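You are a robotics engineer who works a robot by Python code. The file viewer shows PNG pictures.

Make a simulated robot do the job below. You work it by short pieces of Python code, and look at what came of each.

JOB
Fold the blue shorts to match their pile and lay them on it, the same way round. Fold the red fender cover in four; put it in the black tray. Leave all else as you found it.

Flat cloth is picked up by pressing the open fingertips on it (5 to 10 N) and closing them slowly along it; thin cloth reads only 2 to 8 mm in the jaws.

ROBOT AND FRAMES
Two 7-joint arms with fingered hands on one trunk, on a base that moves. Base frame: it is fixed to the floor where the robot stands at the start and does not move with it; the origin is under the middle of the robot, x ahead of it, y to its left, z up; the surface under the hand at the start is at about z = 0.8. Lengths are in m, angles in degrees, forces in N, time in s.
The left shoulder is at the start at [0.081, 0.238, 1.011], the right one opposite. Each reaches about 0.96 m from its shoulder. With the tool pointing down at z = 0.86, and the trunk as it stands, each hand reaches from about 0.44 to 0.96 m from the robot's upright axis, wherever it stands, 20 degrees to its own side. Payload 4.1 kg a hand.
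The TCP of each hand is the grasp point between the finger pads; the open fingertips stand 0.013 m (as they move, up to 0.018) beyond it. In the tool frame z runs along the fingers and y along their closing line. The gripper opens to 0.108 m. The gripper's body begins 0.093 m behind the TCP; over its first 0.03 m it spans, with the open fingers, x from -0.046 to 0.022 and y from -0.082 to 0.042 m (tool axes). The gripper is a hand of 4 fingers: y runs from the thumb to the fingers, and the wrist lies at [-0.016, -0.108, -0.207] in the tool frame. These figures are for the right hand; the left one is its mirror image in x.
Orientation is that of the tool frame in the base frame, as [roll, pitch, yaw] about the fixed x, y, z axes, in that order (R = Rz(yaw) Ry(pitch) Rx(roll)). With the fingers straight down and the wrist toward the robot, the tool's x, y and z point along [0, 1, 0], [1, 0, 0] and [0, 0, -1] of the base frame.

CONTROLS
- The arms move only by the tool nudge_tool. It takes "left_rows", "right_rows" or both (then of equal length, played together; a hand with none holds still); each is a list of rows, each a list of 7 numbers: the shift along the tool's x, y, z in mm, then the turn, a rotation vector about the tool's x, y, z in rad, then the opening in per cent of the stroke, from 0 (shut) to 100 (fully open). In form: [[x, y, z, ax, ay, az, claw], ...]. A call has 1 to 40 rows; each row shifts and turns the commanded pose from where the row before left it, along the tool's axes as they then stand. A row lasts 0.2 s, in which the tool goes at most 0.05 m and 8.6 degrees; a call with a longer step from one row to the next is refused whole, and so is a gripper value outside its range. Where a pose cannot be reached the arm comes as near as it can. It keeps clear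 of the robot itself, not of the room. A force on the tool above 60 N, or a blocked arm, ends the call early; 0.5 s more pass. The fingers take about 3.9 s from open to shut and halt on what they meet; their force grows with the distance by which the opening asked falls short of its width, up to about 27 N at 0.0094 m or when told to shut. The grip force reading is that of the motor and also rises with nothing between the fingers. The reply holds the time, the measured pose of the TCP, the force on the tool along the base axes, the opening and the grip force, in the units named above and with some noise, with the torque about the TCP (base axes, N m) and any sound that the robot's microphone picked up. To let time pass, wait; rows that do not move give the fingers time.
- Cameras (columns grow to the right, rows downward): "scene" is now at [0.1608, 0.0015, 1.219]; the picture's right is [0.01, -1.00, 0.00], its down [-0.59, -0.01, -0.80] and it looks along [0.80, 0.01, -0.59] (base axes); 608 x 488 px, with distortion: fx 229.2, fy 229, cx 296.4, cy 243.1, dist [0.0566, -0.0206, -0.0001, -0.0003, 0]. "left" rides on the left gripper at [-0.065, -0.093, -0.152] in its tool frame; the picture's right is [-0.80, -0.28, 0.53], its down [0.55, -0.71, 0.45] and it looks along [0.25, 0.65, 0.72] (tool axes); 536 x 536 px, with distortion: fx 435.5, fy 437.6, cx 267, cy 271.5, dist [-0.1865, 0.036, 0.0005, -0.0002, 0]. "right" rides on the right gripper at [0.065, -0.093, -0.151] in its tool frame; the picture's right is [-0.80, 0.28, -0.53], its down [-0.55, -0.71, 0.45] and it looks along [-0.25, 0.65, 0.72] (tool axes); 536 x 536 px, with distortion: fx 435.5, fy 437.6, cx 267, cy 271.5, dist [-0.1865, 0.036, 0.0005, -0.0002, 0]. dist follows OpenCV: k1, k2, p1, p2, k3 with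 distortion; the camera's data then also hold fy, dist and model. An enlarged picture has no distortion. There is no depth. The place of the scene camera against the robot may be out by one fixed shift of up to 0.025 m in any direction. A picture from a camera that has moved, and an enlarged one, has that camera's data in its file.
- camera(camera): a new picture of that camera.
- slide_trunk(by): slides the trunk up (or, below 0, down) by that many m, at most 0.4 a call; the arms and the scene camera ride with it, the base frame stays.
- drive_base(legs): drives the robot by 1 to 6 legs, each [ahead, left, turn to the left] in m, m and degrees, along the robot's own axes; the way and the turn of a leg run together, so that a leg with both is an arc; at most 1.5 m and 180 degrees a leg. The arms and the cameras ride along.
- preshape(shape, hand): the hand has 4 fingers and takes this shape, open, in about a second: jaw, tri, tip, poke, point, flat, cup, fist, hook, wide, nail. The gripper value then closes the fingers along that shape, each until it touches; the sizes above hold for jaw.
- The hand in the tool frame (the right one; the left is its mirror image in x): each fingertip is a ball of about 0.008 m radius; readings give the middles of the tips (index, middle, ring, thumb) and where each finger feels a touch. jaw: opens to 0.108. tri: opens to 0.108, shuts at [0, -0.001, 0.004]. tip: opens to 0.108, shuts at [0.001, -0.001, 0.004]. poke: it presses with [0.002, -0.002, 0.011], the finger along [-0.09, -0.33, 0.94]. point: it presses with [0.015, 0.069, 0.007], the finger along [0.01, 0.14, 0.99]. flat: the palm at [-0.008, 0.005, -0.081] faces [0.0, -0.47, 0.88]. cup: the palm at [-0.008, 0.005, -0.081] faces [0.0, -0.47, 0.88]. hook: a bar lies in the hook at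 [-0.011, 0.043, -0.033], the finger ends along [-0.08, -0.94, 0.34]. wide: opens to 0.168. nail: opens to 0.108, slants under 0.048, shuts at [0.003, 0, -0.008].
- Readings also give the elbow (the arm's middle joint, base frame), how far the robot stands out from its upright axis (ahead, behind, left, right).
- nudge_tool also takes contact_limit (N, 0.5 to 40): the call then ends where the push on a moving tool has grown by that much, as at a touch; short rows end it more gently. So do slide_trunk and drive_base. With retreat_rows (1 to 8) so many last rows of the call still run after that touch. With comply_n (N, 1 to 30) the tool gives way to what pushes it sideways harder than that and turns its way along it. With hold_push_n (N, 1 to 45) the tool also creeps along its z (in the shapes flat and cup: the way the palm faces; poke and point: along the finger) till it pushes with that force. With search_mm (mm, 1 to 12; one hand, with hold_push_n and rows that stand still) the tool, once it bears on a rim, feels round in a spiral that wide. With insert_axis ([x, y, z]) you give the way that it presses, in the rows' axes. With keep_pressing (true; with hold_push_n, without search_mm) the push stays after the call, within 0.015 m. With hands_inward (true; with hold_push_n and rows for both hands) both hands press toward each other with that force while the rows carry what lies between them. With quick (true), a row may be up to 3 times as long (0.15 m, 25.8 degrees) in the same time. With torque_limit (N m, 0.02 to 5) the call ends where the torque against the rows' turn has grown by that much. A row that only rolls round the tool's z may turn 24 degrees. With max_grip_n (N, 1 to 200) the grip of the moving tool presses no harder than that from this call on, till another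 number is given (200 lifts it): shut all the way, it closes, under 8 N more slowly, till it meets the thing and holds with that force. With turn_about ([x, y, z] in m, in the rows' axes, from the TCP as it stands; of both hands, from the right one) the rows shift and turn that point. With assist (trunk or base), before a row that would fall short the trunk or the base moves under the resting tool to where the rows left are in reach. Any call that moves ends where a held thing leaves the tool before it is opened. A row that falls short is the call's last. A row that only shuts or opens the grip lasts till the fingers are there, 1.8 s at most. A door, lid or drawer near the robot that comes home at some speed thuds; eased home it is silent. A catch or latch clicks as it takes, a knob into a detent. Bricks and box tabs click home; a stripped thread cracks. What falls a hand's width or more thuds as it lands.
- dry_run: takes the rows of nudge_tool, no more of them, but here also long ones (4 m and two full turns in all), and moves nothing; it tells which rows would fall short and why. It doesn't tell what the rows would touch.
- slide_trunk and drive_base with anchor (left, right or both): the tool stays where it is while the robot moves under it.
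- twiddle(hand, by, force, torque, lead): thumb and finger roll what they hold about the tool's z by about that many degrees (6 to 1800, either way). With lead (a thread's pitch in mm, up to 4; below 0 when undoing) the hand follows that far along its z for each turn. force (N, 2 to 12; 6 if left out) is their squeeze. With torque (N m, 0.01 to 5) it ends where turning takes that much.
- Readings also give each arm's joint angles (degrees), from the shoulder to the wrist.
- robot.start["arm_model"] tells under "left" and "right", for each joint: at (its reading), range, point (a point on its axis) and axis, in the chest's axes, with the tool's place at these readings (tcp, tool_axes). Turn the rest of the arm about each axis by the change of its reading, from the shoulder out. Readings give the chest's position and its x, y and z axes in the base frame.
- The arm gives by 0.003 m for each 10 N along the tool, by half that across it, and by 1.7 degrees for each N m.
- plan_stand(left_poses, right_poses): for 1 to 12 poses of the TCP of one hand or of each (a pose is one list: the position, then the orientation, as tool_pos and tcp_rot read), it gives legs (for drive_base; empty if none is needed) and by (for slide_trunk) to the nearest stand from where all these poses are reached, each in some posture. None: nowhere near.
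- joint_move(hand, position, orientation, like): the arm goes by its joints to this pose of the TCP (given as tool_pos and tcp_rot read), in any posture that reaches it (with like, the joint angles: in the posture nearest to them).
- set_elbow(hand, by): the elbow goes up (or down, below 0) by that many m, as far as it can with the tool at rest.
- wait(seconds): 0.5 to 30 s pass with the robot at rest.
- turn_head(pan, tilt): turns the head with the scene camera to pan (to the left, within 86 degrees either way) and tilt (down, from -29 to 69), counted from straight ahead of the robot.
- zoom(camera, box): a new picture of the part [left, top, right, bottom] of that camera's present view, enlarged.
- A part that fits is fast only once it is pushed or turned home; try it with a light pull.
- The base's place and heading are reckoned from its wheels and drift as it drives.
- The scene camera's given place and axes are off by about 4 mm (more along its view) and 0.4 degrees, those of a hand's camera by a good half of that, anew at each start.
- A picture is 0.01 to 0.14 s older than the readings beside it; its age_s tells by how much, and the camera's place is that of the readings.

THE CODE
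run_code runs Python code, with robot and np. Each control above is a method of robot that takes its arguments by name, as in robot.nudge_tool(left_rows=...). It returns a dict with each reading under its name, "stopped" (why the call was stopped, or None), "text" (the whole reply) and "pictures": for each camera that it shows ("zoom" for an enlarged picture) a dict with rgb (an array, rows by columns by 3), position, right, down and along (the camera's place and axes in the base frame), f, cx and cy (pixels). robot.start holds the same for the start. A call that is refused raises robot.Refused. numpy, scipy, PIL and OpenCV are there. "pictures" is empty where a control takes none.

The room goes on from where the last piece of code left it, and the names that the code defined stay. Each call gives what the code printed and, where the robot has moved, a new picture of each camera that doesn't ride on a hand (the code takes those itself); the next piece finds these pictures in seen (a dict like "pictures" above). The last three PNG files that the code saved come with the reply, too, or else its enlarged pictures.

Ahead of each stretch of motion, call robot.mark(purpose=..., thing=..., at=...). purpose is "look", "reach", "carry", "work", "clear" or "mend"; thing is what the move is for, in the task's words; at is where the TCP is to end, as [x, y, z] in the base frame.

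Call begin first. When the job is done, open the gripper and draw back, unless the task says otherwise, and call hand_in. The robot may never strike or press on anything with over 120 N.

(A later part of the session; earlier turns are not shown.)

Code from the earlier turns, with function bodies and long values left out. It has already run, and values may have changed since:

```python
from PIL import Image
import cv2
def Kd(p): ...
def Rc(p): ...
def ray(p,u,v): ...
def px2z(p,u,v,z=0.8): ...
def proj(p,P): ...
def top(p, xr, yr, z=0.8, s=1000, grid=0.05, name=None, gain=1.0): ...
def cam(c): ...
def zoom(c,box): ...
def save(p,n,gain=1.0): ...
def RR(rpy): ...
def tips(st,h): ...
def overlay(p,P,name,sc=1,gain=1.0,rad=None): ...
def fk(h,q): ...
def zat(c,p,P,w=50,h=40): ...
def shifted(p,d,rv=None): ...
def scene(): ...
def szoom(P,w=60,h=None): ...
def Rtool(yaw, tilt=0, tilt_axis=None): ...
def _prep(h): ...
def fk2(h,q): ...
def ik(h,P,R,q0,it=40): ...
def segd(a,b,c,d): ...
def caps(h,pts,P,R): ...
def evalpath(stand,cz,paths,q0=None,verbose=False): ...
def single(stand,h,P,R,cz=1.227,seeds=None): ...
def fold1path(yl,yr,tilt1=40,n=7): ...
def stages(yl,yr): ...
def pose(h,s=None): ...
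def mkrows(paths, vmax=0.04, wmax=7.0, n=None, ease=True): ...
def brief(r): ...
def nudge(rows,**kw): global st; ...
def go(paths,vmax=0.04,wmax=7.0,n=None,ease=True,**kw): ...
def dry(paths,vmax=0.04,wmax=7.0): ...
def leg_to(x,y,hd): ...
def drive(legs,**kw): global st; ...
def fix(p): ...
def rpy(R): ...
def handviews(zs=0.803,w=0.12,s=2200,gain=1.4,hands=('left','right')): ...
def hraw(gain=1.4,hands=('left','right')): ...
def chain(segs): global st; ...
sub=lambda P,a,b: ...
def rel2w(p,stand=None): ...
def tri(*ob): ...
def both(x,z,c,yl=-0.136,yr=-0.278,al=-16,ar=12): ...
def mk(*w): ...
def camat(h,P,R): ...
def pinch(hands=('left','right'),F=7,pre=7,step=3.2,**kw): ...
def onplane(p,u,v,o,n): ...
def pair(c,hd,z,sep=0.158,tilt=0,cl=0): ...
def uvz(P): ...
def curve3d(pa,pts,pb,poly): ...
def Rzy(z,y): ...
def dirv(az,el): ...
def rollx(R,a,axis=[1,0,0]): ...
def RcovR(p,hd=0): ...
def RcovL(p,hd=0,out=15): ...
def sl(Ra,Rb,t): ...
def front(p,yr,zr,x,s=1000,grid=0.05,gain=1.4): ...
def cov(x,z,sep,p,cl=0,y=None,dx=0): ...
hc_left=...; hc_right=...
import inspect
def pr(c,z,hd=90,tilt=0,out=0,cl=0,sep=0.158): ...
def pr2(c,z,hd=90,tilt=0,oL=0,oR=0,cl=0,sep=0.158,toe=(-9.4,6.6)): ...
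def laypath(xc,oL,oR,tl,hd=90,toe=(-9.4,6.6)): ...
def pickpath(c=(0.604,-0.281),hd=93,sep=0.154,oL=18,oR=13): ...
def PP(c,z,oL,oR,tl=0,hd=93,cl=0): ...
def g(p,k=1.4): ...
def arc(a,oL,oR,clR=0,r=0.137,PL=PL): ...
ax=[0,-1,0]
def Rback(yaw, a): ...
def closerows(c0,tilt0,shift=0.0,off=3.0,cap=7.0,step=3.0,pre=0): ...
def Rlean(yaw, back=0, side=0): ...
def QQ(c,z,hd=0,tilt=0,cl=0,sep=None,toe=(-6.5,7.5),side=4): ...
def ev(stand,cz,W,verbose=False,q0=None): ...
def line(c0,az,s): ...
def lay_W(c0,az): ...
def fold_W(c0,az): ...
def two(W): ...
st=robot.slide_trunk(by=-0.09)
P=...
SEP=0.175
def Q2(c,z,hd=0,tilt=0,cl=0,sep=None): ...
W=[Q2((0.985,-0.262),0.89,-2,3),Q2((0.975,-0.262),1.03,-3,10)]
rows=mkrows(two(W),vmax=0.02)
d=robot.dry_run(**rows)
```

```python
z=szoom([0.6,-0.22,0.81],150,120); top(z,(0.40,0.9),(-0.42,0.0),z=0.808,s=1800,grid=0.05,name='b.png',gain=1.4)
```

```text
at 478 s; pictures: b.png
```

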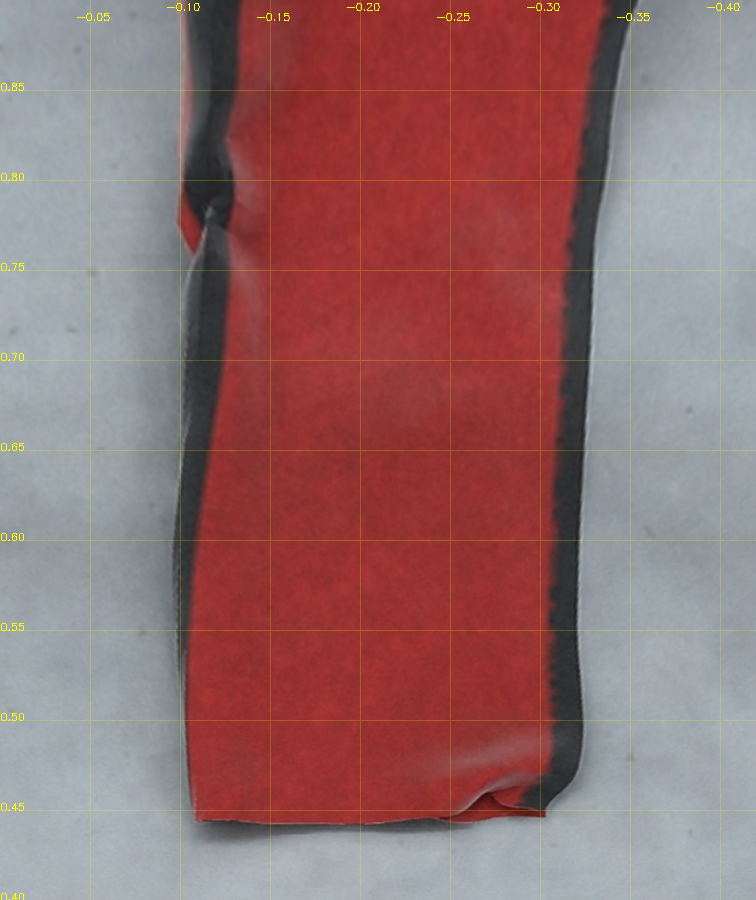

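```python
W=[Q2((0.93,-0.25),1.062,-2,11),Q2((0.865,-0.238),1.07,-1,12)]
rows=mkrows(two(W),vmax=0.022); d=robot.dry_run(**rows); print(d['text'][:100])
if 'every row is in reach' in d['text']:
    nudge(rows)
    drive([leg_to(0.156-0.205,-0.2164+0.018,0)])
    W=[Q2((0.59,-0.214),1.0,0,13),Q2((0.53,-0.212),0.92,0,15)]
    rows=mkrows(two(W),vmax=0.02); d=robot.dry_run(**rows); print(d['text'][:100])
    if 'every row is in reach' in d['text']:
        nudge(rows); hraw()
        z=szoom([0.62,-0.22,0.85],120,96); save(z,'a.png',1.5)
```

```text
every row is in reach
left fingertips at the last pose, as now bent (base frame): [[0.876, -0.161, 1
t 480.0 stopped None base [0.1564, -0.2164, 0.1] chest z 1.1603
  left [0.8667, -0.1503, 1.0698] [167.6, 0.1, 81.1] F [0.8, -0.4, 0.1] w 0.001 g 14.4 q [94.8, 53.4, -87.0, 114.0, 48.3, -65.4, 86.4] elb [0.576, 0.2, 1.269]
  right [0.8626, -0.3249, 1.0701] [168.0, 0.2, 96.0] F [-0.2, -0.3, 0.6] w 0.0016 g 15.5 q [69.5, 47.6, -52.9, 115.3, 41.2, -86.8, 68.2] elb [0.579, -0.645, 1.126]
  extra: ["left joints allow a turn about the tool's z of: [220.0, -60.0]", "right joints allow a turn about the tool's z of: [50.0, -220.0]"]
t 482.4 stopped None base [-0.047, -0.2022, 0.1] chest z 1.1603
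  left [0.6618, -0.1348, 1.0695] [167.7, 0.0, 80.9] F [0.2, -0.1, 0.1] w 0.001 g 15.4 q [94.8, 53.4, -87.0, 113.9, 48.4, -65.4, 86.3] elb [0.371, 0.216, 1.27]
  right [0.6575, -0.3095, 1.0695] [168.0, 0.2, 95.9] F [-1.1, 0.8, 1.2] w 0.0016 g 15.0 q [69.5, 47.6, -52.9, 115.2, 41.2, -86.8, 68.1] elb [0.373, -0.629, 1.126]
every row is in reach
left fingertips at the last pose, as now bent (base frame): [[0.54, -0.135, 0.
t 486.1 stopped None base [-0.047, -0.2022, 0.1] chest z 1.1613
  left [0.5295, -0.1245, 0.9201] [164.8, -0.5, 82.0] F [-0.4, 0.0, 0.8] w 0.001 g 14.7 q [77.4, 52.5, -96.5, 134.7, 16.6, -80.9, 106.8] elb [0.367, 0.244, 1.162]
  right [0.5299, -0.2996, 0.9203] [164.9, 0.4, 97.3] F [-0.6, -0.1, 0.2] w 0.0016 g 14.5 q [49.5, 47.3, -65.1, 134.9, 12.9, -90.1, 80.5] elb [0.312, -0.659, 1.013]
  extra: ["left joints allow a turn about the tool's z of: [260.0, -70.0]", "right joints allow a turn about the tool's z of: [30.0, -310.0]"]
at 486 s; pictures: scene, h.png, a.png
```

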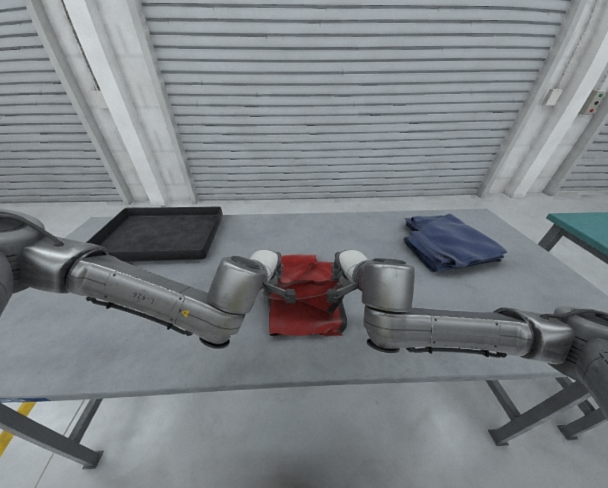

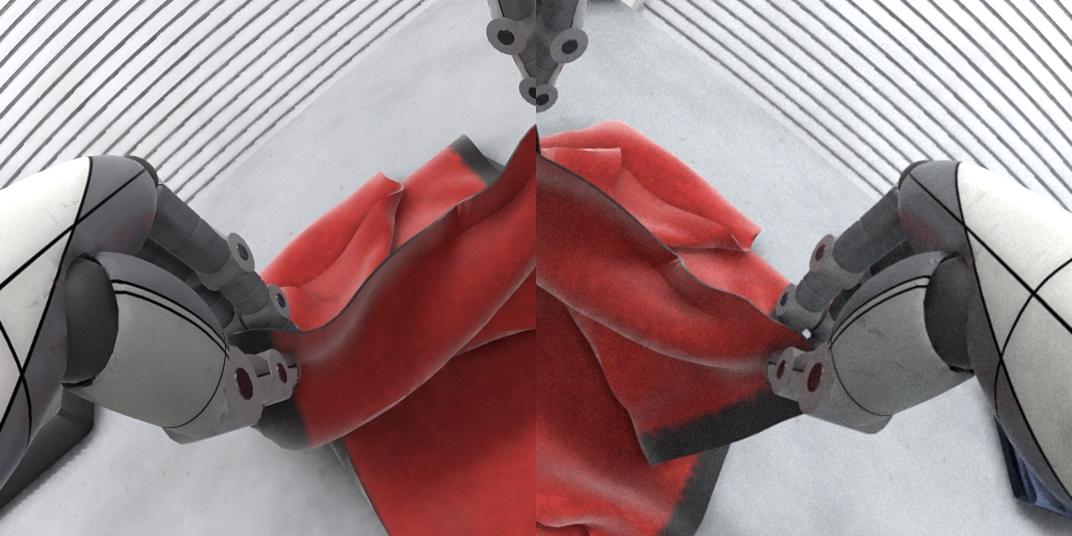

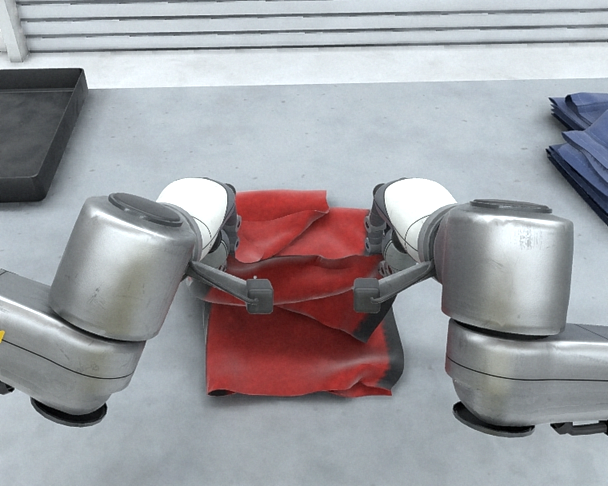

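```python
for zz in (0.815,0.83): print('ridge band',px2z(hc_left,463,135,zz).round(3),'ridge hem',px2z(hc_left,383,172,zz).round(3),px2z(hc_right,760-536,232,zz).round(3))
print(tri((hc_left,383,172),(hc_right,760-536,232),(z,326,191)))
print('belly',tri((hc_right,651-536,465),(z,362,343)))
print('C',px2z(z,391,395,0.805).round(3),'S_R',px2z(z,208,393,0.812).round(3),'band',px2z(z,404,365,0.81).round(3))
z2=szoom([0.52,-0.21,0.85],60,48); save(z2,'a.png',1.7)
```

```text
ridge band [ 0.725 -0.336  0.815] ridge hem [ 0.764 -0.263  0.815] [ 0.765 -0.257  0.815]
ridge band [ 0.703 -0.325  0.83 ] ridge hem [ 0.739 -0.257  0.83 ] [ 0.74  -0.256  0.83 ]
(array([ 0.7474, -0.2561,  0.8264]), [3.0, 0.8, 2.4])
belly (array([ 0.5204, -0.2853,  0.7905]), [4.6, 2.4])
C [ 0.447 -0.304  0.805] S_R [ 0.444 -0.111  0.812] band [ 0.479 -0.322  0.81 ]
at 486 s; pictures: a.png
```

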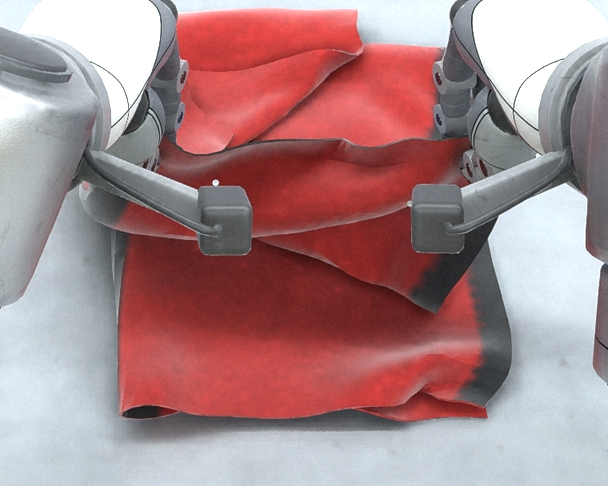

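```python
W1=[Q2((0.62,-0.216),1.02,0,12),Q2((0.74,-0.222),1.075,-1,12),Q2((0.84,-0.226),1.04,-1,14)]
W2=[Q2((0.785,-0.224),1.005,-1,14),Q2((0.68,-0.218),0.945,0,15),Q2((0.58,-0.214),0.895,0,16)]
rows=chain([(two(W1),dict(vmax=0.025)),(two(W2),dict(vmax=0.02))]); print(len(rows['left_rows']))
if len(rows['left_rows'])>40:
    rows=chain([(two(W1),dict(vmax=0.03)),(two(W2),dict(vmax=0.022))]); print(len(rows['left_rows']))
d=robot.dry_run(**rows); print(d['text'][:100])
if 'every row is in reach' in d['text']:
    robot.mark(purpose='mend',thing='red fender cover',at=[0.47,-0.30,0.835])
    nudge(rows); hraw()
    z=szoom([0.62,-0.22,0.85],100,80); save(z,'a.png',1.5)
```

```text
38
every row is in reach
left fingertips at the last pose, as now bent (base frame): [[0.59, -0.137, 0.
t 494.2 stopped None base [-0.047, -0.2022, 0.1] chest z 1.1613
  left [0.5798, -0.1265, 0.895] [164.2, -0.7, 82.0] F [0.9, 0.3, 0.7] w 0.001 g 14.8 q [73.3, 50.0, -93.4, 124.4, 15.1, -74.5, 102.0] elb [0.368, 0.238, 1.134]
  right [0.5795, -0.3011, 0.8952] [164.0, 0.2, 96.8] F [-0.4, 0.0, 1.6] w 0.0016 g 15.3 q [47.4, 44.7, -62.9, 124.8, 10.9, -82.4, 76.4] elb [0.31, -0.649, 0.995]
  extra: ["left joints allow a turn about the tool's z of: [270.0, -80.0]", "right joints allow a turn about the tool's z of: [40.0, -270.0]"]
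at 494 s; pictures: scene, h.png, a.png
```

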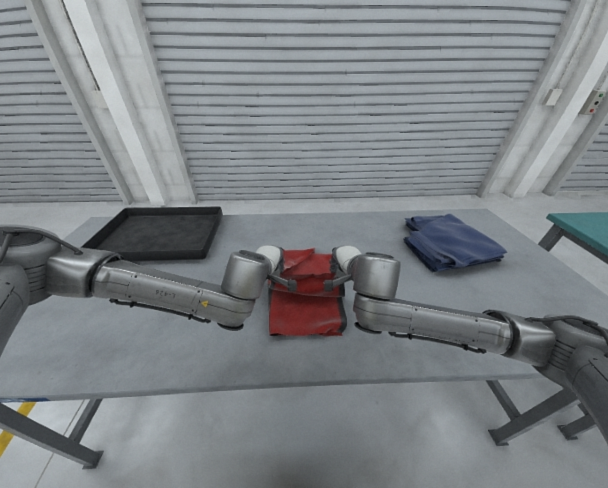

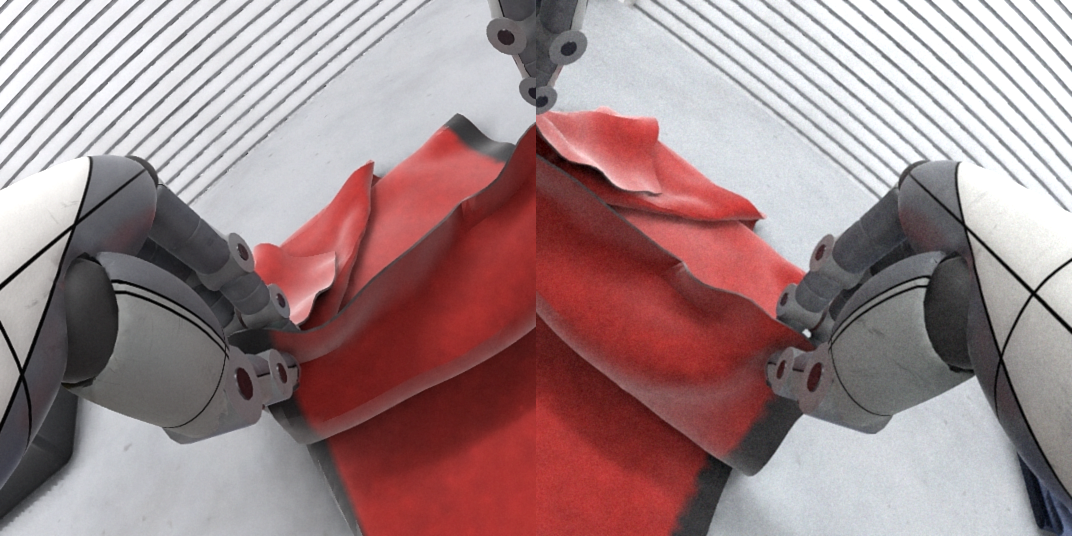

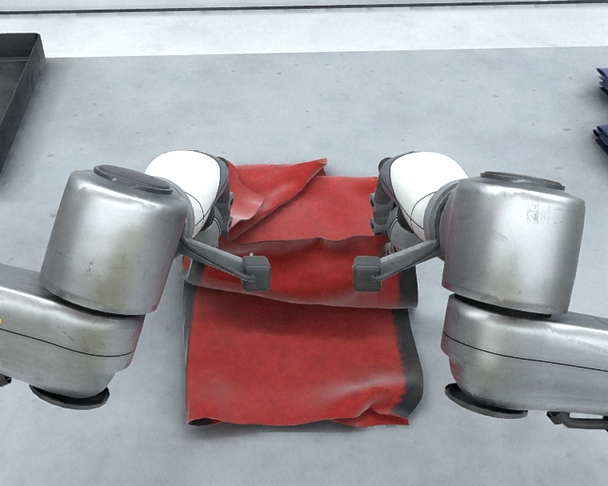

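```python
print('ridge band',tri((hc_left,458,113),(z,408,178)),px2z(hc_left,458,113,0.82).round(3))
W=[Q2((0.525,-0.213),0.868,0,17),Q2((0.470,-0.213),0.835,0,18)]
rows=mkrows(two(W),vmax=0.015); d=robot.dry_run(**rows); print(d['text'][:100])
if 'every row is in reach' in d['text']:
    robot.mark(purpose='work',thing='red fender cover',at=[0.47,-0.30,0.835])
    nudge(rows); hraw()
    z=szoom([0.6,-0.22,0.83],100,80); save(z,'a.png',1.5)
    top(z,(0.40,0.85),(-0.40,-0.02),z=0.82,s=1800,grid=0.05,name='b.png',gain=1.4)
```

```text
ridge band (array([ 0.7879, -0.353 ,  0.802 ]), [4.8, 3.6]) [ 0.765 -0.337  0.82 ]
every row is in reach
left fingertips at the last pose, as now bent (base frame): [[0.481, -0.136, 0
t 497.3 stopped None base [-0.047, -0.2022, 0.1] chest z 1.1605
  left [0.4707, -0.1249, 0.8345] [161.8, -1.4, 82.0] F [1.5, 0.0, 1.3] w 0.001 g 14.8 q [63.0, 46.6, -102.1, 134.8, -3.5, -89.8, 108.7] elb [0.351, 0.239, 1.062]
  right [0.4696, -0.3012, 0.8349] [162.1, 0.9, 97.4] F [1.4, 0.2, 1.9] w 0.0016 g 15.3 q [35.5, 44.5, -72.8, 135.2, -8.9, -88.3, 81.3] elb [0.25, -0.663, 0.938]
  extra: ["left joints allow a turn about the tool's z of: [240.0, -30.0]", "right joints allow a turn about the tool's z of: [40.0, -110.0]"]
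at 498 s; pictures: scene, h.png, a.png, b.png
```

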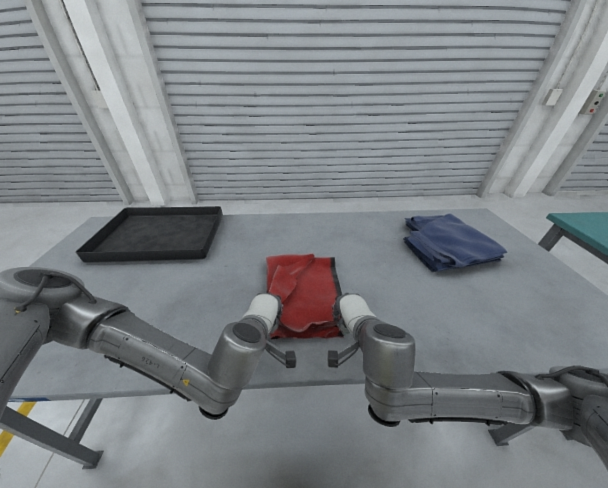

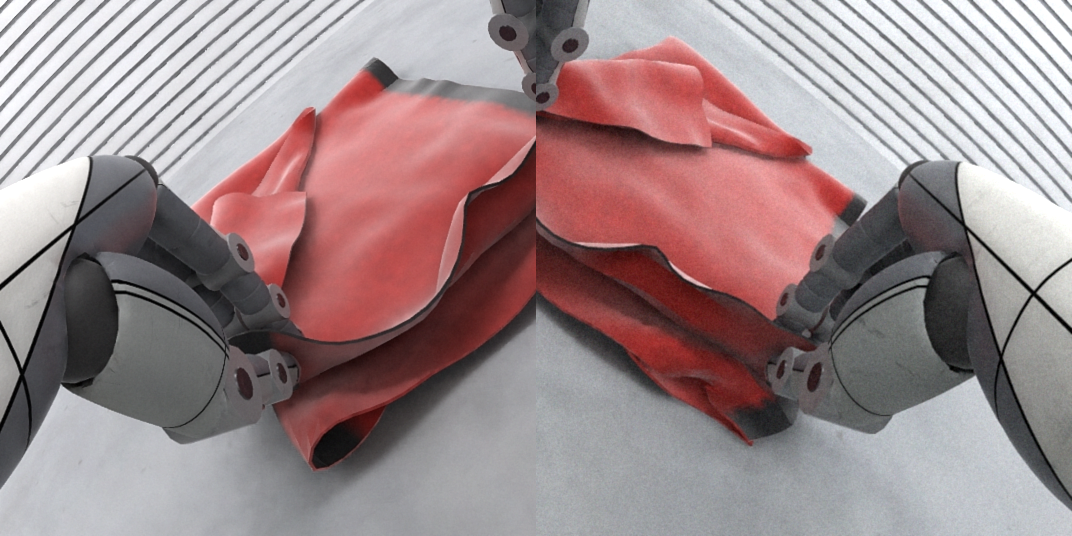

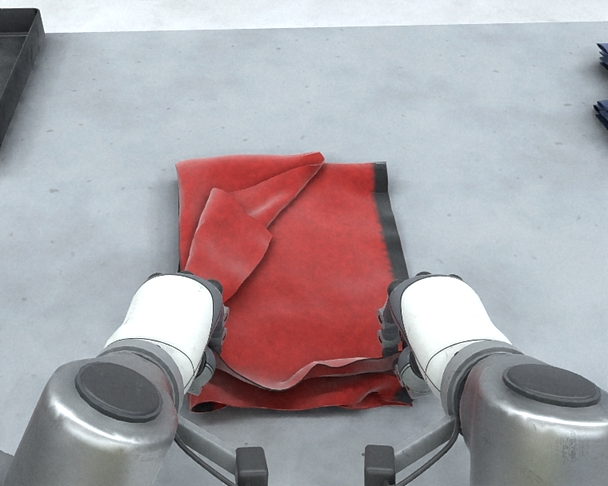

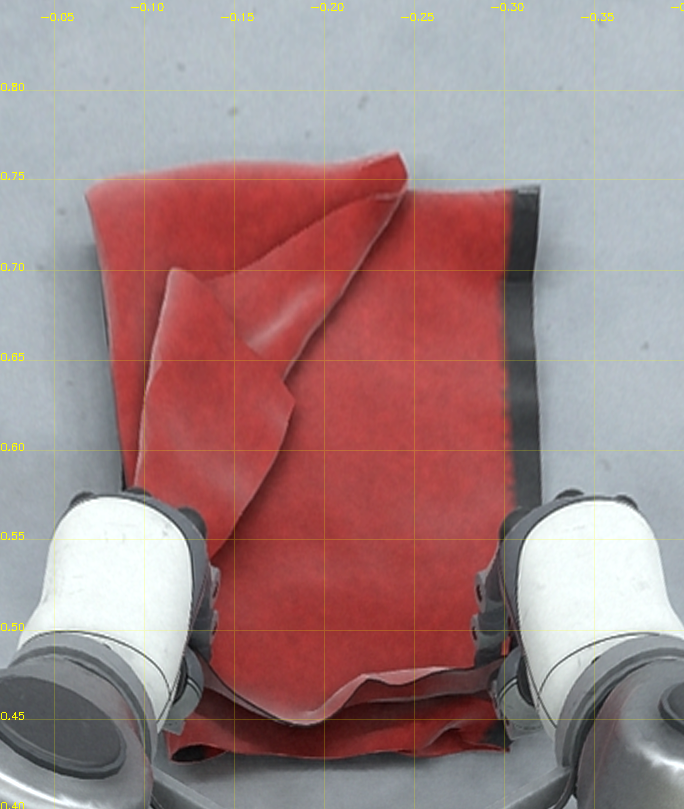

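```python
segs=[(two([Q2((0.464,-0.213),0.833,0,12,cl=10),Q2((0.452,-0.213),0.833,0,4,cl=34)]),dict(n=9,ease=False)),
      (two([Q2((0.432,-0.213),0.831,0,2,cl=34),Q2((0.410,-0.213),0.834,0,2,cl=34)]),dict(n=5,ease=False)),
      ({'left':[(np.array([0.415,-0.12,0.885]),Rtool(-8),36),(np.array([0.46,-0.02,0.95]),Rtool(-14),40),(np.array([0.52,0.06,0.96]),Rtool(-20),45)],
        'right':[(np.array([0.415,-0.302,0.885]),Rtool(8),34),(np.array([0.52,-0.27,0.93]),Rtool(28),34),(np.array([0.615,-0.19,0.905]),Rtool(50),34)]},dict())]
rows=chain(segs); d=robot.dry_run(**rows); print(len(rows['left_rows']),d['text'][:100])
if 'every row is in reach' in d['text']:
    robot.mark(purpose='clear',thing='red fender cover',at=[0.615,-0.19,0.905])
    nudge(rows); hraw()
    z=szoom([0.6,-0.2,0.83],80,64); save(z,'a.png',1.5)
    top(z,(0.40,0.85),(-0.40,-0.02),z=0.82,s=1800,grid=0.05,name='b.png',gain=1.4)
```

```text
25 left hand would fall short: row 17, 18, 19 (row 17: joint 4, 6 at its end (1 is at the shoulder); sh
at 498 s; pictures: scene
```

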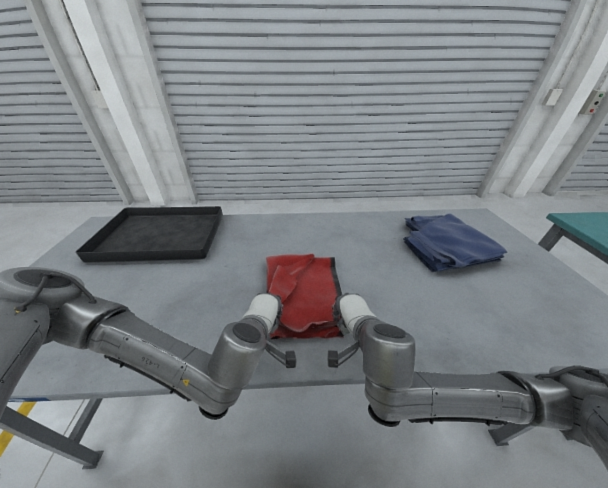

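```python
segs=[(two([Q2((0.464,-0.213),0.833,0,12,cl=10),Q2((0.452,-0.213),0.833,0,4,cl=34)]),dict(n=9,ease=False)),
      (two([Q2((0.432,-0.213),0.831,0,1,cl=34),Q2((0.412,-0.213),0.834,0,-3,cl=34)]),dict(n=5,ease=False)),
      ({'left':[(np.array([0.42,-0.115,0.872]),Rtool(-8,-8,ax),36),(np.array([0.50,-0.02,0.935]),Rtool(-14,-3,ax),40),(np.array([0.56,0.06,0.96]),Rtool(-20),45)],
        'right':[(np.array([0.42,-0.305,0.872]),Rtool(8,-8,ax),34),(np.array([0.53,-0.27,0.925]),Rtool(28,-3,ax),34),(np.array([0.615,-0.19,0.905]),Rtool(50),34)]},dict())]
rows=chain(segs); d=robot.dry_run(**rows); print(len(rows['left_rows']),d['text'][:400])
if 'every row is in reach' in d['text']:
    robot.mark(purpose='clear',thing='red fender cover',at=[0.615,-0.19,0.905])
    nudge(rows); hraw()
    z=szoom([0.6,-0.2,0.83],80,64); save(z,'a.png',1.5)
    top(z,(0.40,0.85),(-0.40,-0.02),z=0.82,s=1800,grid=0.05,name='b.png',gain=1.4)
```

```text
25 every row is in reach
left fingertips at the last pose, as now bent (base frame): [[0.567, 0.048, 0.955], [0.572, 0.066, 0.956], [0.573, 0.084, 0.96], [0.558, 0.059, 0.959]]
right fingertips at the last pose, as now bent (base frame): [[0.613, -0.178, 0.902], [0.627, -0.192, 0.902], [0.638, -0.207, 0.905], [0.61, -0.193, 0.904]]
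t 503.2 stopped None base [-0.047, -0.2022, 0.1] chest z 1.16
  left [0.561, 0.0606, 0.9598] [-180.0, 0.2, 69.9] F [-0.1, 0.8, 0.9] w 0.047 g 0.1 q [78.1, 81.2, -86.9, 128.0, 55.9, -47.7, 59.9] elb [0.237, 0.362, 1.237]
  right [0.6157, -0.1895, 0.9062] [-179.9, 0.2, 139.9] F [-1.1, 0.3, 0.4] w 0.032 g 0.0 q [61.5, 34.5, -56.4, 104.0, 55.7, -67.8, 26.1] elb [0.38, -0.568, 1.041]
  extra: ["left joints allow a turn about the tool's z of: [210.0, -120.0]", "right joints allow a turn about the tool's z of: [150.0, -130.0]"]
at 503 s; pictures: scene, h.png, a.png, b.png
```

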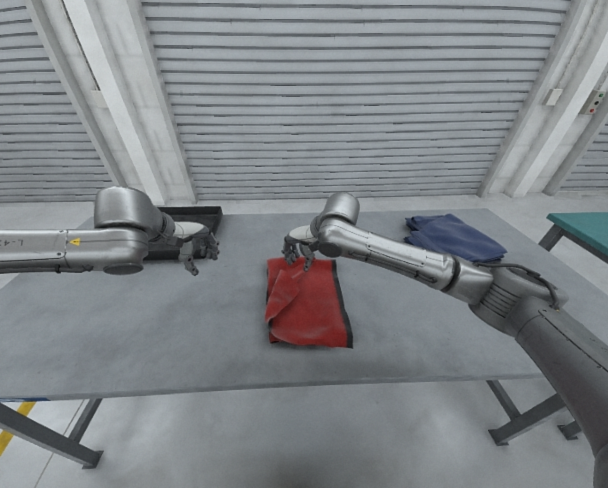

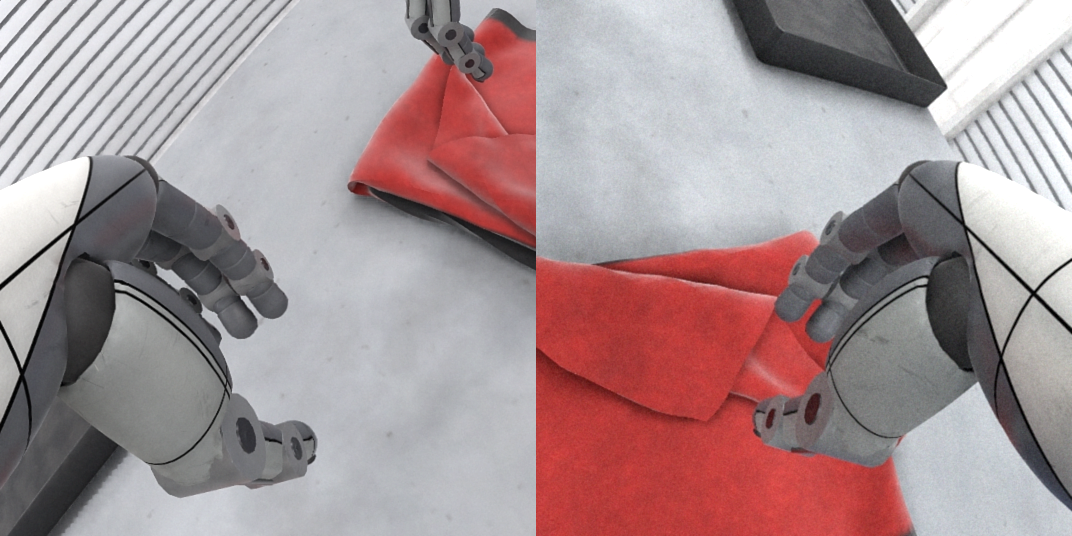

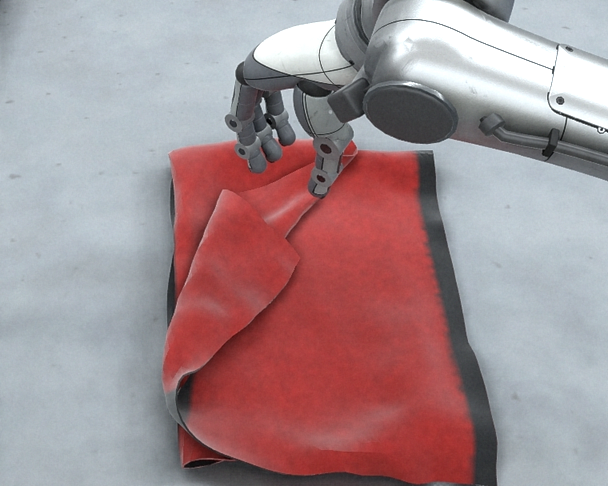

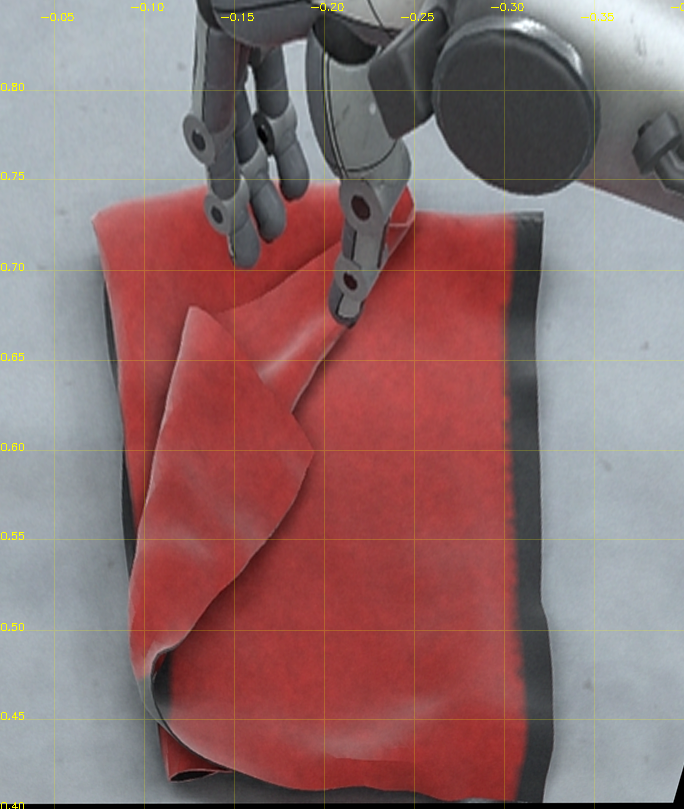

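```python
zr=zoom('right',[60,250,300,490]); save(zr,'a.png',1.5)
print('B',tri((z,300,258),(hc_right,707-536,420)))
print('hemfold',tri((z,222,188),(hc_right,778-536,297),(hc_left,428,158)))
print('cross',tri((z,286,239),(hc_right,728-536,393)))
print('farleft',tri((z,169,153),(hc_left,349,184)))
print('ridge band',tri((z,433,151),(hc_left,497,8)))
for uv in [(290,285),(270,305),(240,328)]:
    curve3d(z,[uv],hc_right,[(707-536,420),(670-536,414),(630-536,400),(590-536,381),(540-536,350)])
```

```text
B (array([ 0.6126, -0.1955,  0.8033]), [0.5, 0.8])
hemfold (array([ 0.6724, -0.1277,  0.8264]), [2.6, 2.6, 2.6])
cross (array([ 0.6268, -0.1833,  0.8115]), [0.3, 0.5])
farleft (array([ 0.7193, -0.0734,  0.8274]), [0.3, 0.3])
ridge band (array([ 0.7172, -0.3195,  0.8322]), [0.1, 0.1])
(290, 285) [[0.602, -0.186, 0.781]]
(270, 305) [[0.56, -0.17, 0.808]]
(240, 328) [[0.524, -0.148, 0.825]]
at 503 s; pictures: a.png
```

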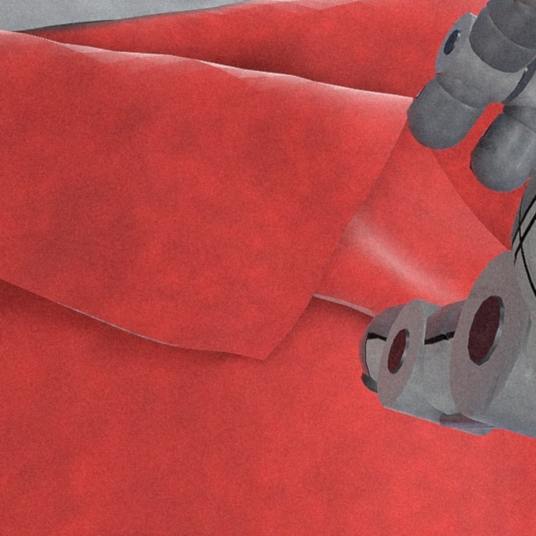

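```python
robot.mark(purpose='reach',thing='red fender cover',at=[0.607,-0.157,0.82])
go({'right':[(np.array([0.607,-0.157,0.845]),Rback(62,9),38)]},vmax=0.02)
handviews(0.809,hands=('right',),w=0.09,s=4000)
```

```text
rows 6
t 504.7 stopped None base [-0.047, -0.2022, 0.1] chest z 1.16
  left [0.5609, 0.0605, 0.9595] [-180.0, 0.2, 69.9] F [-0.3, 0.6, 0.1] w 0.047 g 0.0 q [78.1, 81.1, -86.9, 128.0, 55.8, -47.8, 60.0] elb [0.237, 0.362, 1.237]
  right [0.6072, -0.1569, 0.8446] [170.8, -0.1, 151.9] F [-0.8, -1.0, 0.7] w 0.0371 g 0.0 q [54.3, 32.3, -58.0, 101.0, 55.5, -52.0, 11.0] elb [0.3579, -0.567, 0.993]
  extra: ["right joints allow a turn about the tool's z of: [110.0, -170.0]"]
at 505 s; pictures: scene, h.png, ht.png
```

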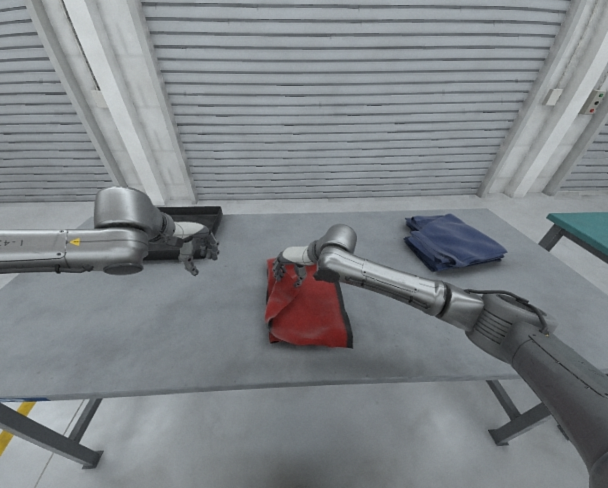

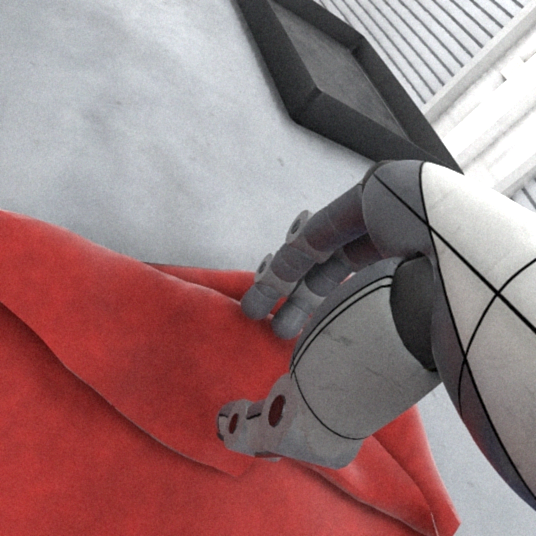

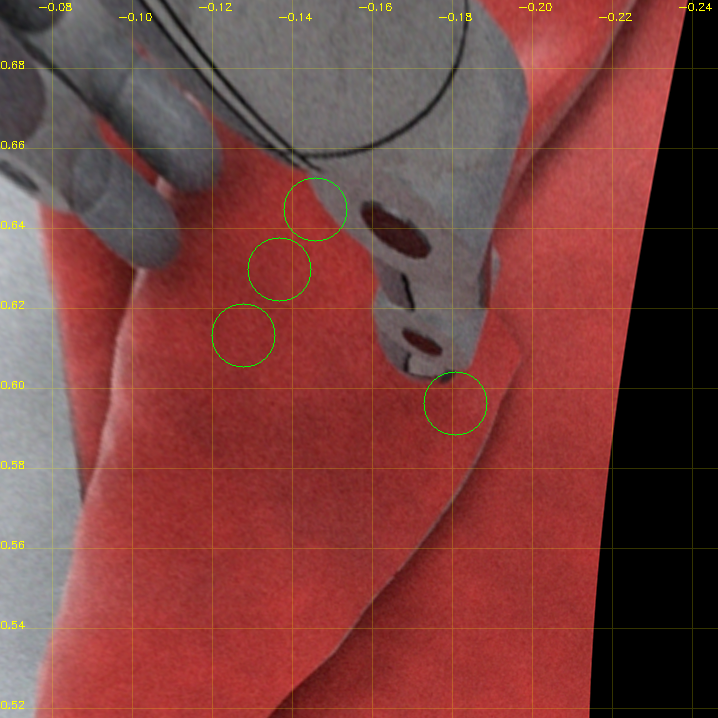

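```python
go({'right':[(np.array([0.606,-0.159,0.828]),Rback(62,9),38)]},n=3)
robot.mark(purpose='mend',thing='red fender cover',at=[0.597,-0.176,0.817])
n=13; rows=[[0,0,0,0,0,0,38.]]*6+[[0,-19.0/n,0,0,0,0,float(c)] for c in np.linspace(38,0,n+1)[1:]]+[[0,0,0,0,0,0,0]]*3
nudge({'right_rows':rows},hold_push_n=4,max_grip_n=15)
print(st['right_fingertips'])
hraw(); zr=zoom('right',[110,240,350,480]); save(zr,'a.png',1.6)
z=szoom([0.6,-0.18,0.83],55,44); save(z,'b.png',1.5)
```

```text
rows 3
t 505.7 stopped None base [-0.047, -0.2022, 0.1] chest z 1.16
  left [0.5609, 0.0604, 0.9596] [-180.0, 0.2, 69.9] F [-0.5, 0.2, 0.3] w 0.047 g 0.0 q [78.1, 81.1, -86.9, 128.0, 55.8, -47.8, 60.0] elb [0.237, 0.362, 1.237]
  right [0.6056, -0.1595, 0.8278] [170.8, -0.1, 151.9] F [-0.5, 0.1, 0.2] w 0.0371 g 0.0 q [52.9, 32.1, -58.6, 100.3, 54.5, -50.7, 10.2] elb [0.352, -0.568, 0.985]
  extra: ["right joints allow a turn about the tool's z of: [120.0, -170.0]"]
t 510.8 stopped None base [-0.047, -0.2022, 0.1] chest z 1.16
  left [0.5607, 0.0605, 0.9597] [-180.0, 0.2, 69.9] F [-0.6, 0.2, 0.4] w 0.047 g 0.0 q [78.1, 81.1, -86.9, 128.0, 55.8, -47.8, 60.0] elb [0.237, 0.362, 1.236]
  right [0.5972, -0.1738, 0.8166] [171.1, 0.1, 152.0] F [-0.7, 0.9, 4.5] w 0.007 g 14.4 q [51.0, 33.7, -58.7, 102.0, 53.8, -50.3, 9.8] elb [0.343, -0.581, 0.979]
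  extra: ['left_mean force: [-0.44, 0.42, 0.23]', 'right_mean force: [-0.67, 0.98, 4.83]', "right joints allow a turn about the tool's z of: [120.0, -180.0]"]
[[0.0094, 0.0115, 0.004], [-0.01, 0.0107, 0.0048], [-0.0275, 0.0056, 0.0003], [0.0012, -0.0036, 0.0006]]
at 511 s; pictures: scene, h.png, a.png, b.png
```

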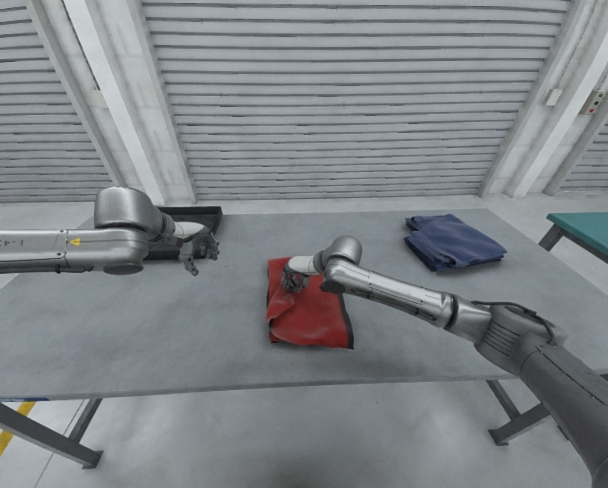

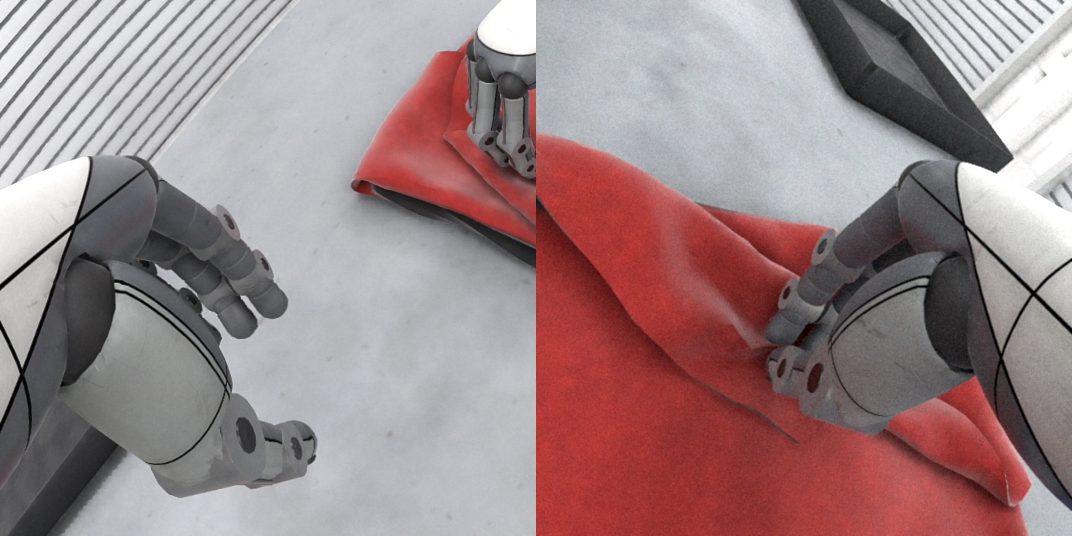

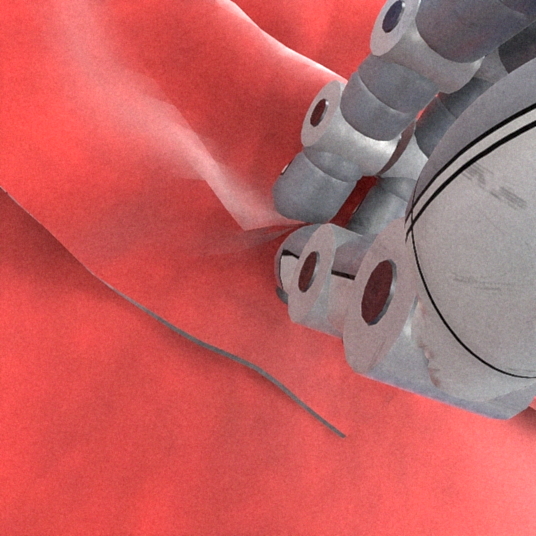

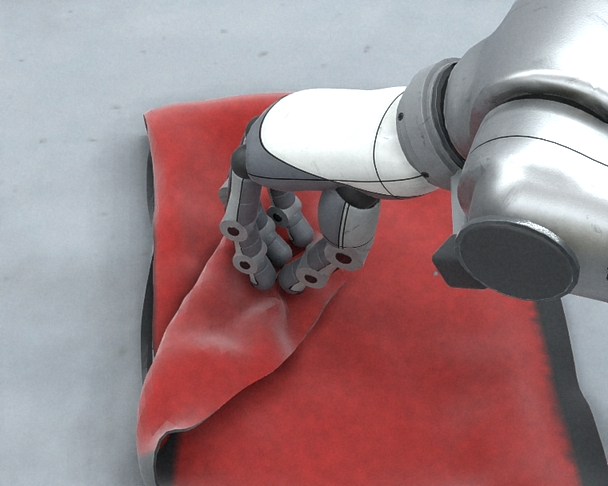

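```python
go({'right':[(np.array([0.585,-0.186,0.86]),Rback(56,6),0)]},vmax=0.012)
print(st['right_fingertips'])
hraw(); z=szoom([0.6,-0.18,0.83],65,52); save(z,'b.png',1.5)
```

```text
rows 6
t 512.5 stopped None base [-0.047, -0.2022, 0.1] chest z 1.16
  left [0.5609, 0.0605, 0.9596] [-180.0, 0.2, 69.9] F [-0.7, 0.3, 0.2] w 0.047 g 0.1 q [78.1, 81.1, -86.9, 128.0, 55.8, -47.8, 60.0] elb [0.237, 0.362, 1.237]
  right [0.5854, -0.1869, 0.8582] [173.9, -0.2, 146.0] F [-0.4, -0.2, 0.2] w 0.0048 g 15.1 q [52.5, 35.7, -56.6, 108.8, 50.5, -59.1, 20.6] elb [0.347, -0.591, 0.993]
  extra: ["right joints allow a turn about the tool's z of: [90.0, -190.0]"]
[[0.0088, 0.0101, 0.0031], [-0.0102, 0.0102, 0.004], [-0.0277, 0.0043, 0.0012], [0.002, -0.005, 0.0012]]
at 512 s; pictures: scene, h.png, b.png
```

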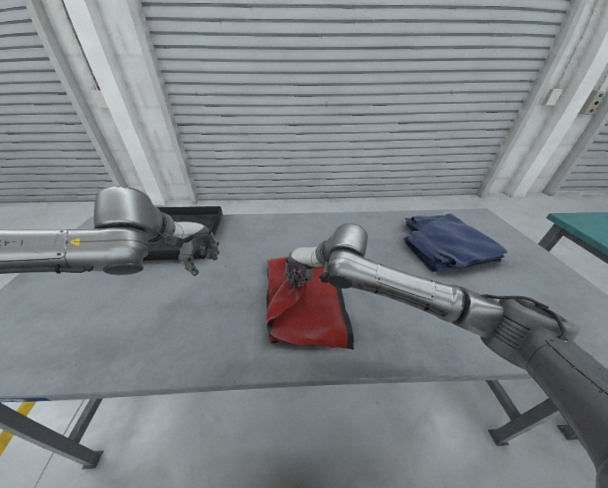

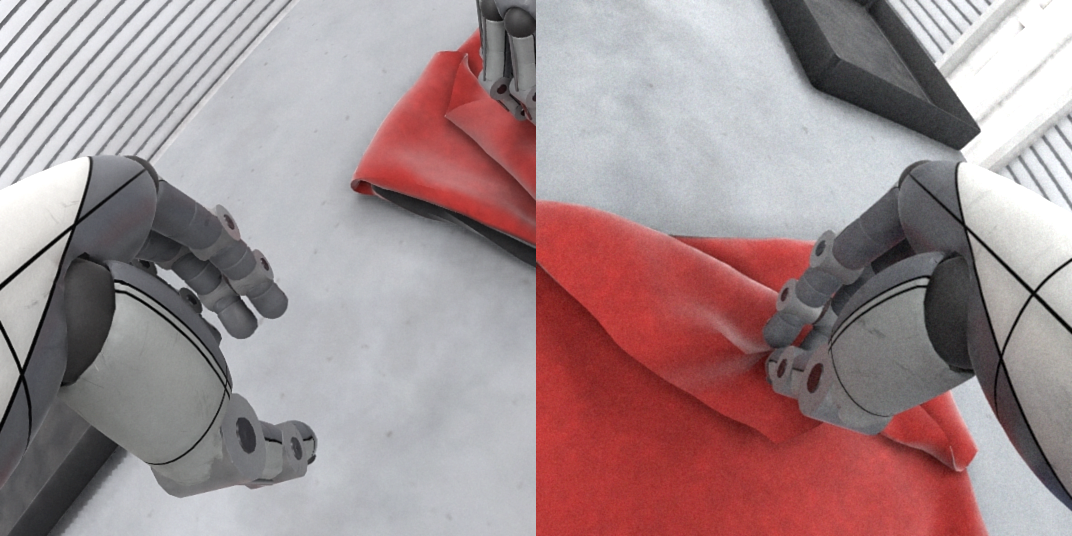

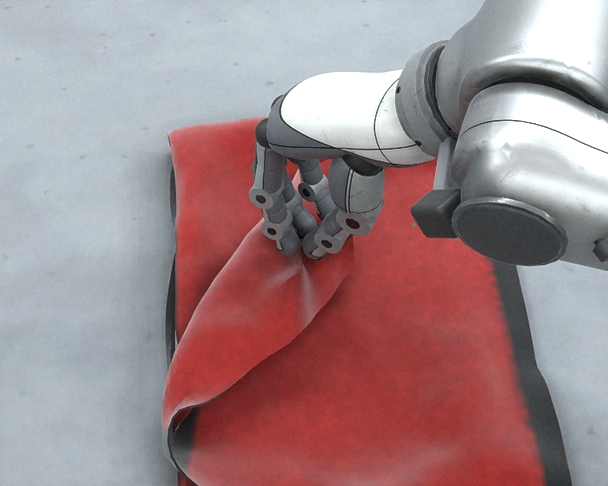

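```python
P={'right':[(np.array([0.54,-0.222,0.885]),Rback(36,3),0),(np.array([0.48,-0.265,0.87]),Rback(15,0),0)]}
rows=mkrows(P,vmax=0.014,wmax=4); d=robot.dry_run(**rows); print(d['text'][:100])
if 'every row is in reach' in d['text']:
    robot.mark(purpose='mend',thing='red fender cover',at=[0.445,-0.285,0.83])
    nudge(rows); hraw(); z=szoom([0.57,-0.2,0.83],100,80); save(z,'a.png',1.5)
```

```text
every row is in reach
right fingertips at the last pose, as now bent (base frame): [[0.487, -0.254, 
t 515.8 stopped None base [-0.047, -0.2022, 0.1] chest z 1.16
  left [0.5609, 0.0605, 0.9596] [-180.0, 0.2, 69.9] F [-0.4, 0.6, 0.4] w 0.047 g 0.0 q [78.1, 81.1, -86.9, 128.0, 55.8, -47.8, 60.0] elb [0.237, 0.362, 1.236]
  right [0.4795, -0.2656, 0.869] [179.9, 0.4, 105.0] F [-0.1, 0.2, 0.4] w 0.0048 g 15.6 q [41.9, 36.5, -56.7, 133.7, 23.9, -97.6, 66.3] elb [0.299, -0.612, 0.943]
  extra: ["right joints allow a turn about the tool's z of: [80.0, -260.0]"]
at 516 s; pictures: scene, h.png, a.png
```

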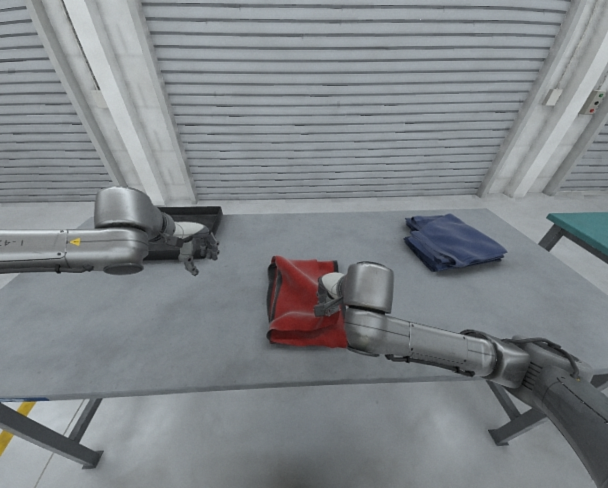

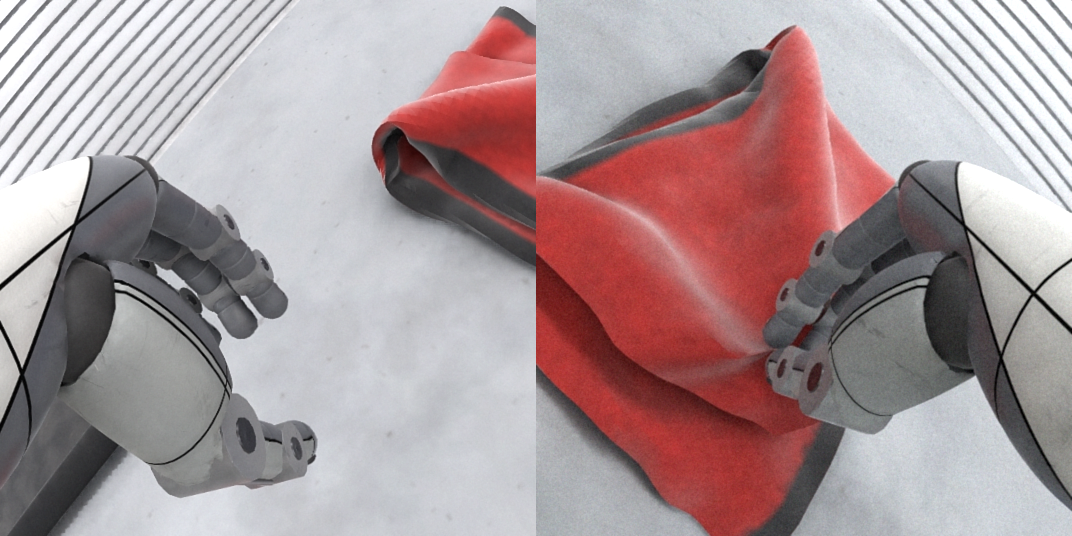

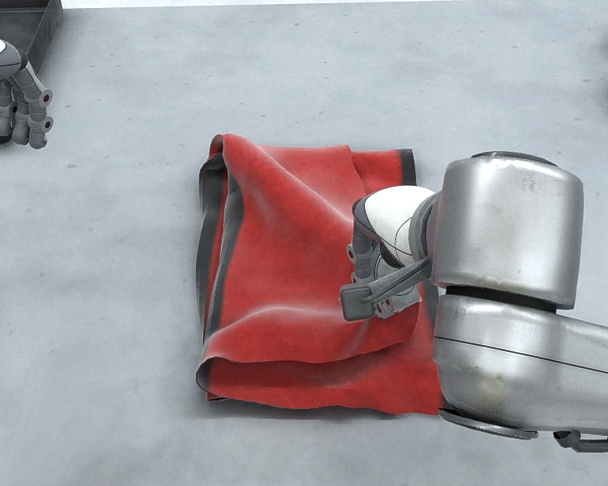

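```python
a=top(hc_right,(0.37,0.59),(-0.37,-0.15),z=0.81,s=3000,grid=0.02,gain=1.4,name='ht.png')
top(z,(0.38,0.8),(-0.40,-0.02),z=0.82,s=1800,grid=0.05,name='b.png',gain=1.4)
print(tri((hc_right,776-536,438),(z,414,338)))
```

```text
(array([ 0.4667, -0.2918,  0.8294]), [3.1, 1.7])
at 516 s; pictures: ht.png, b.png
```

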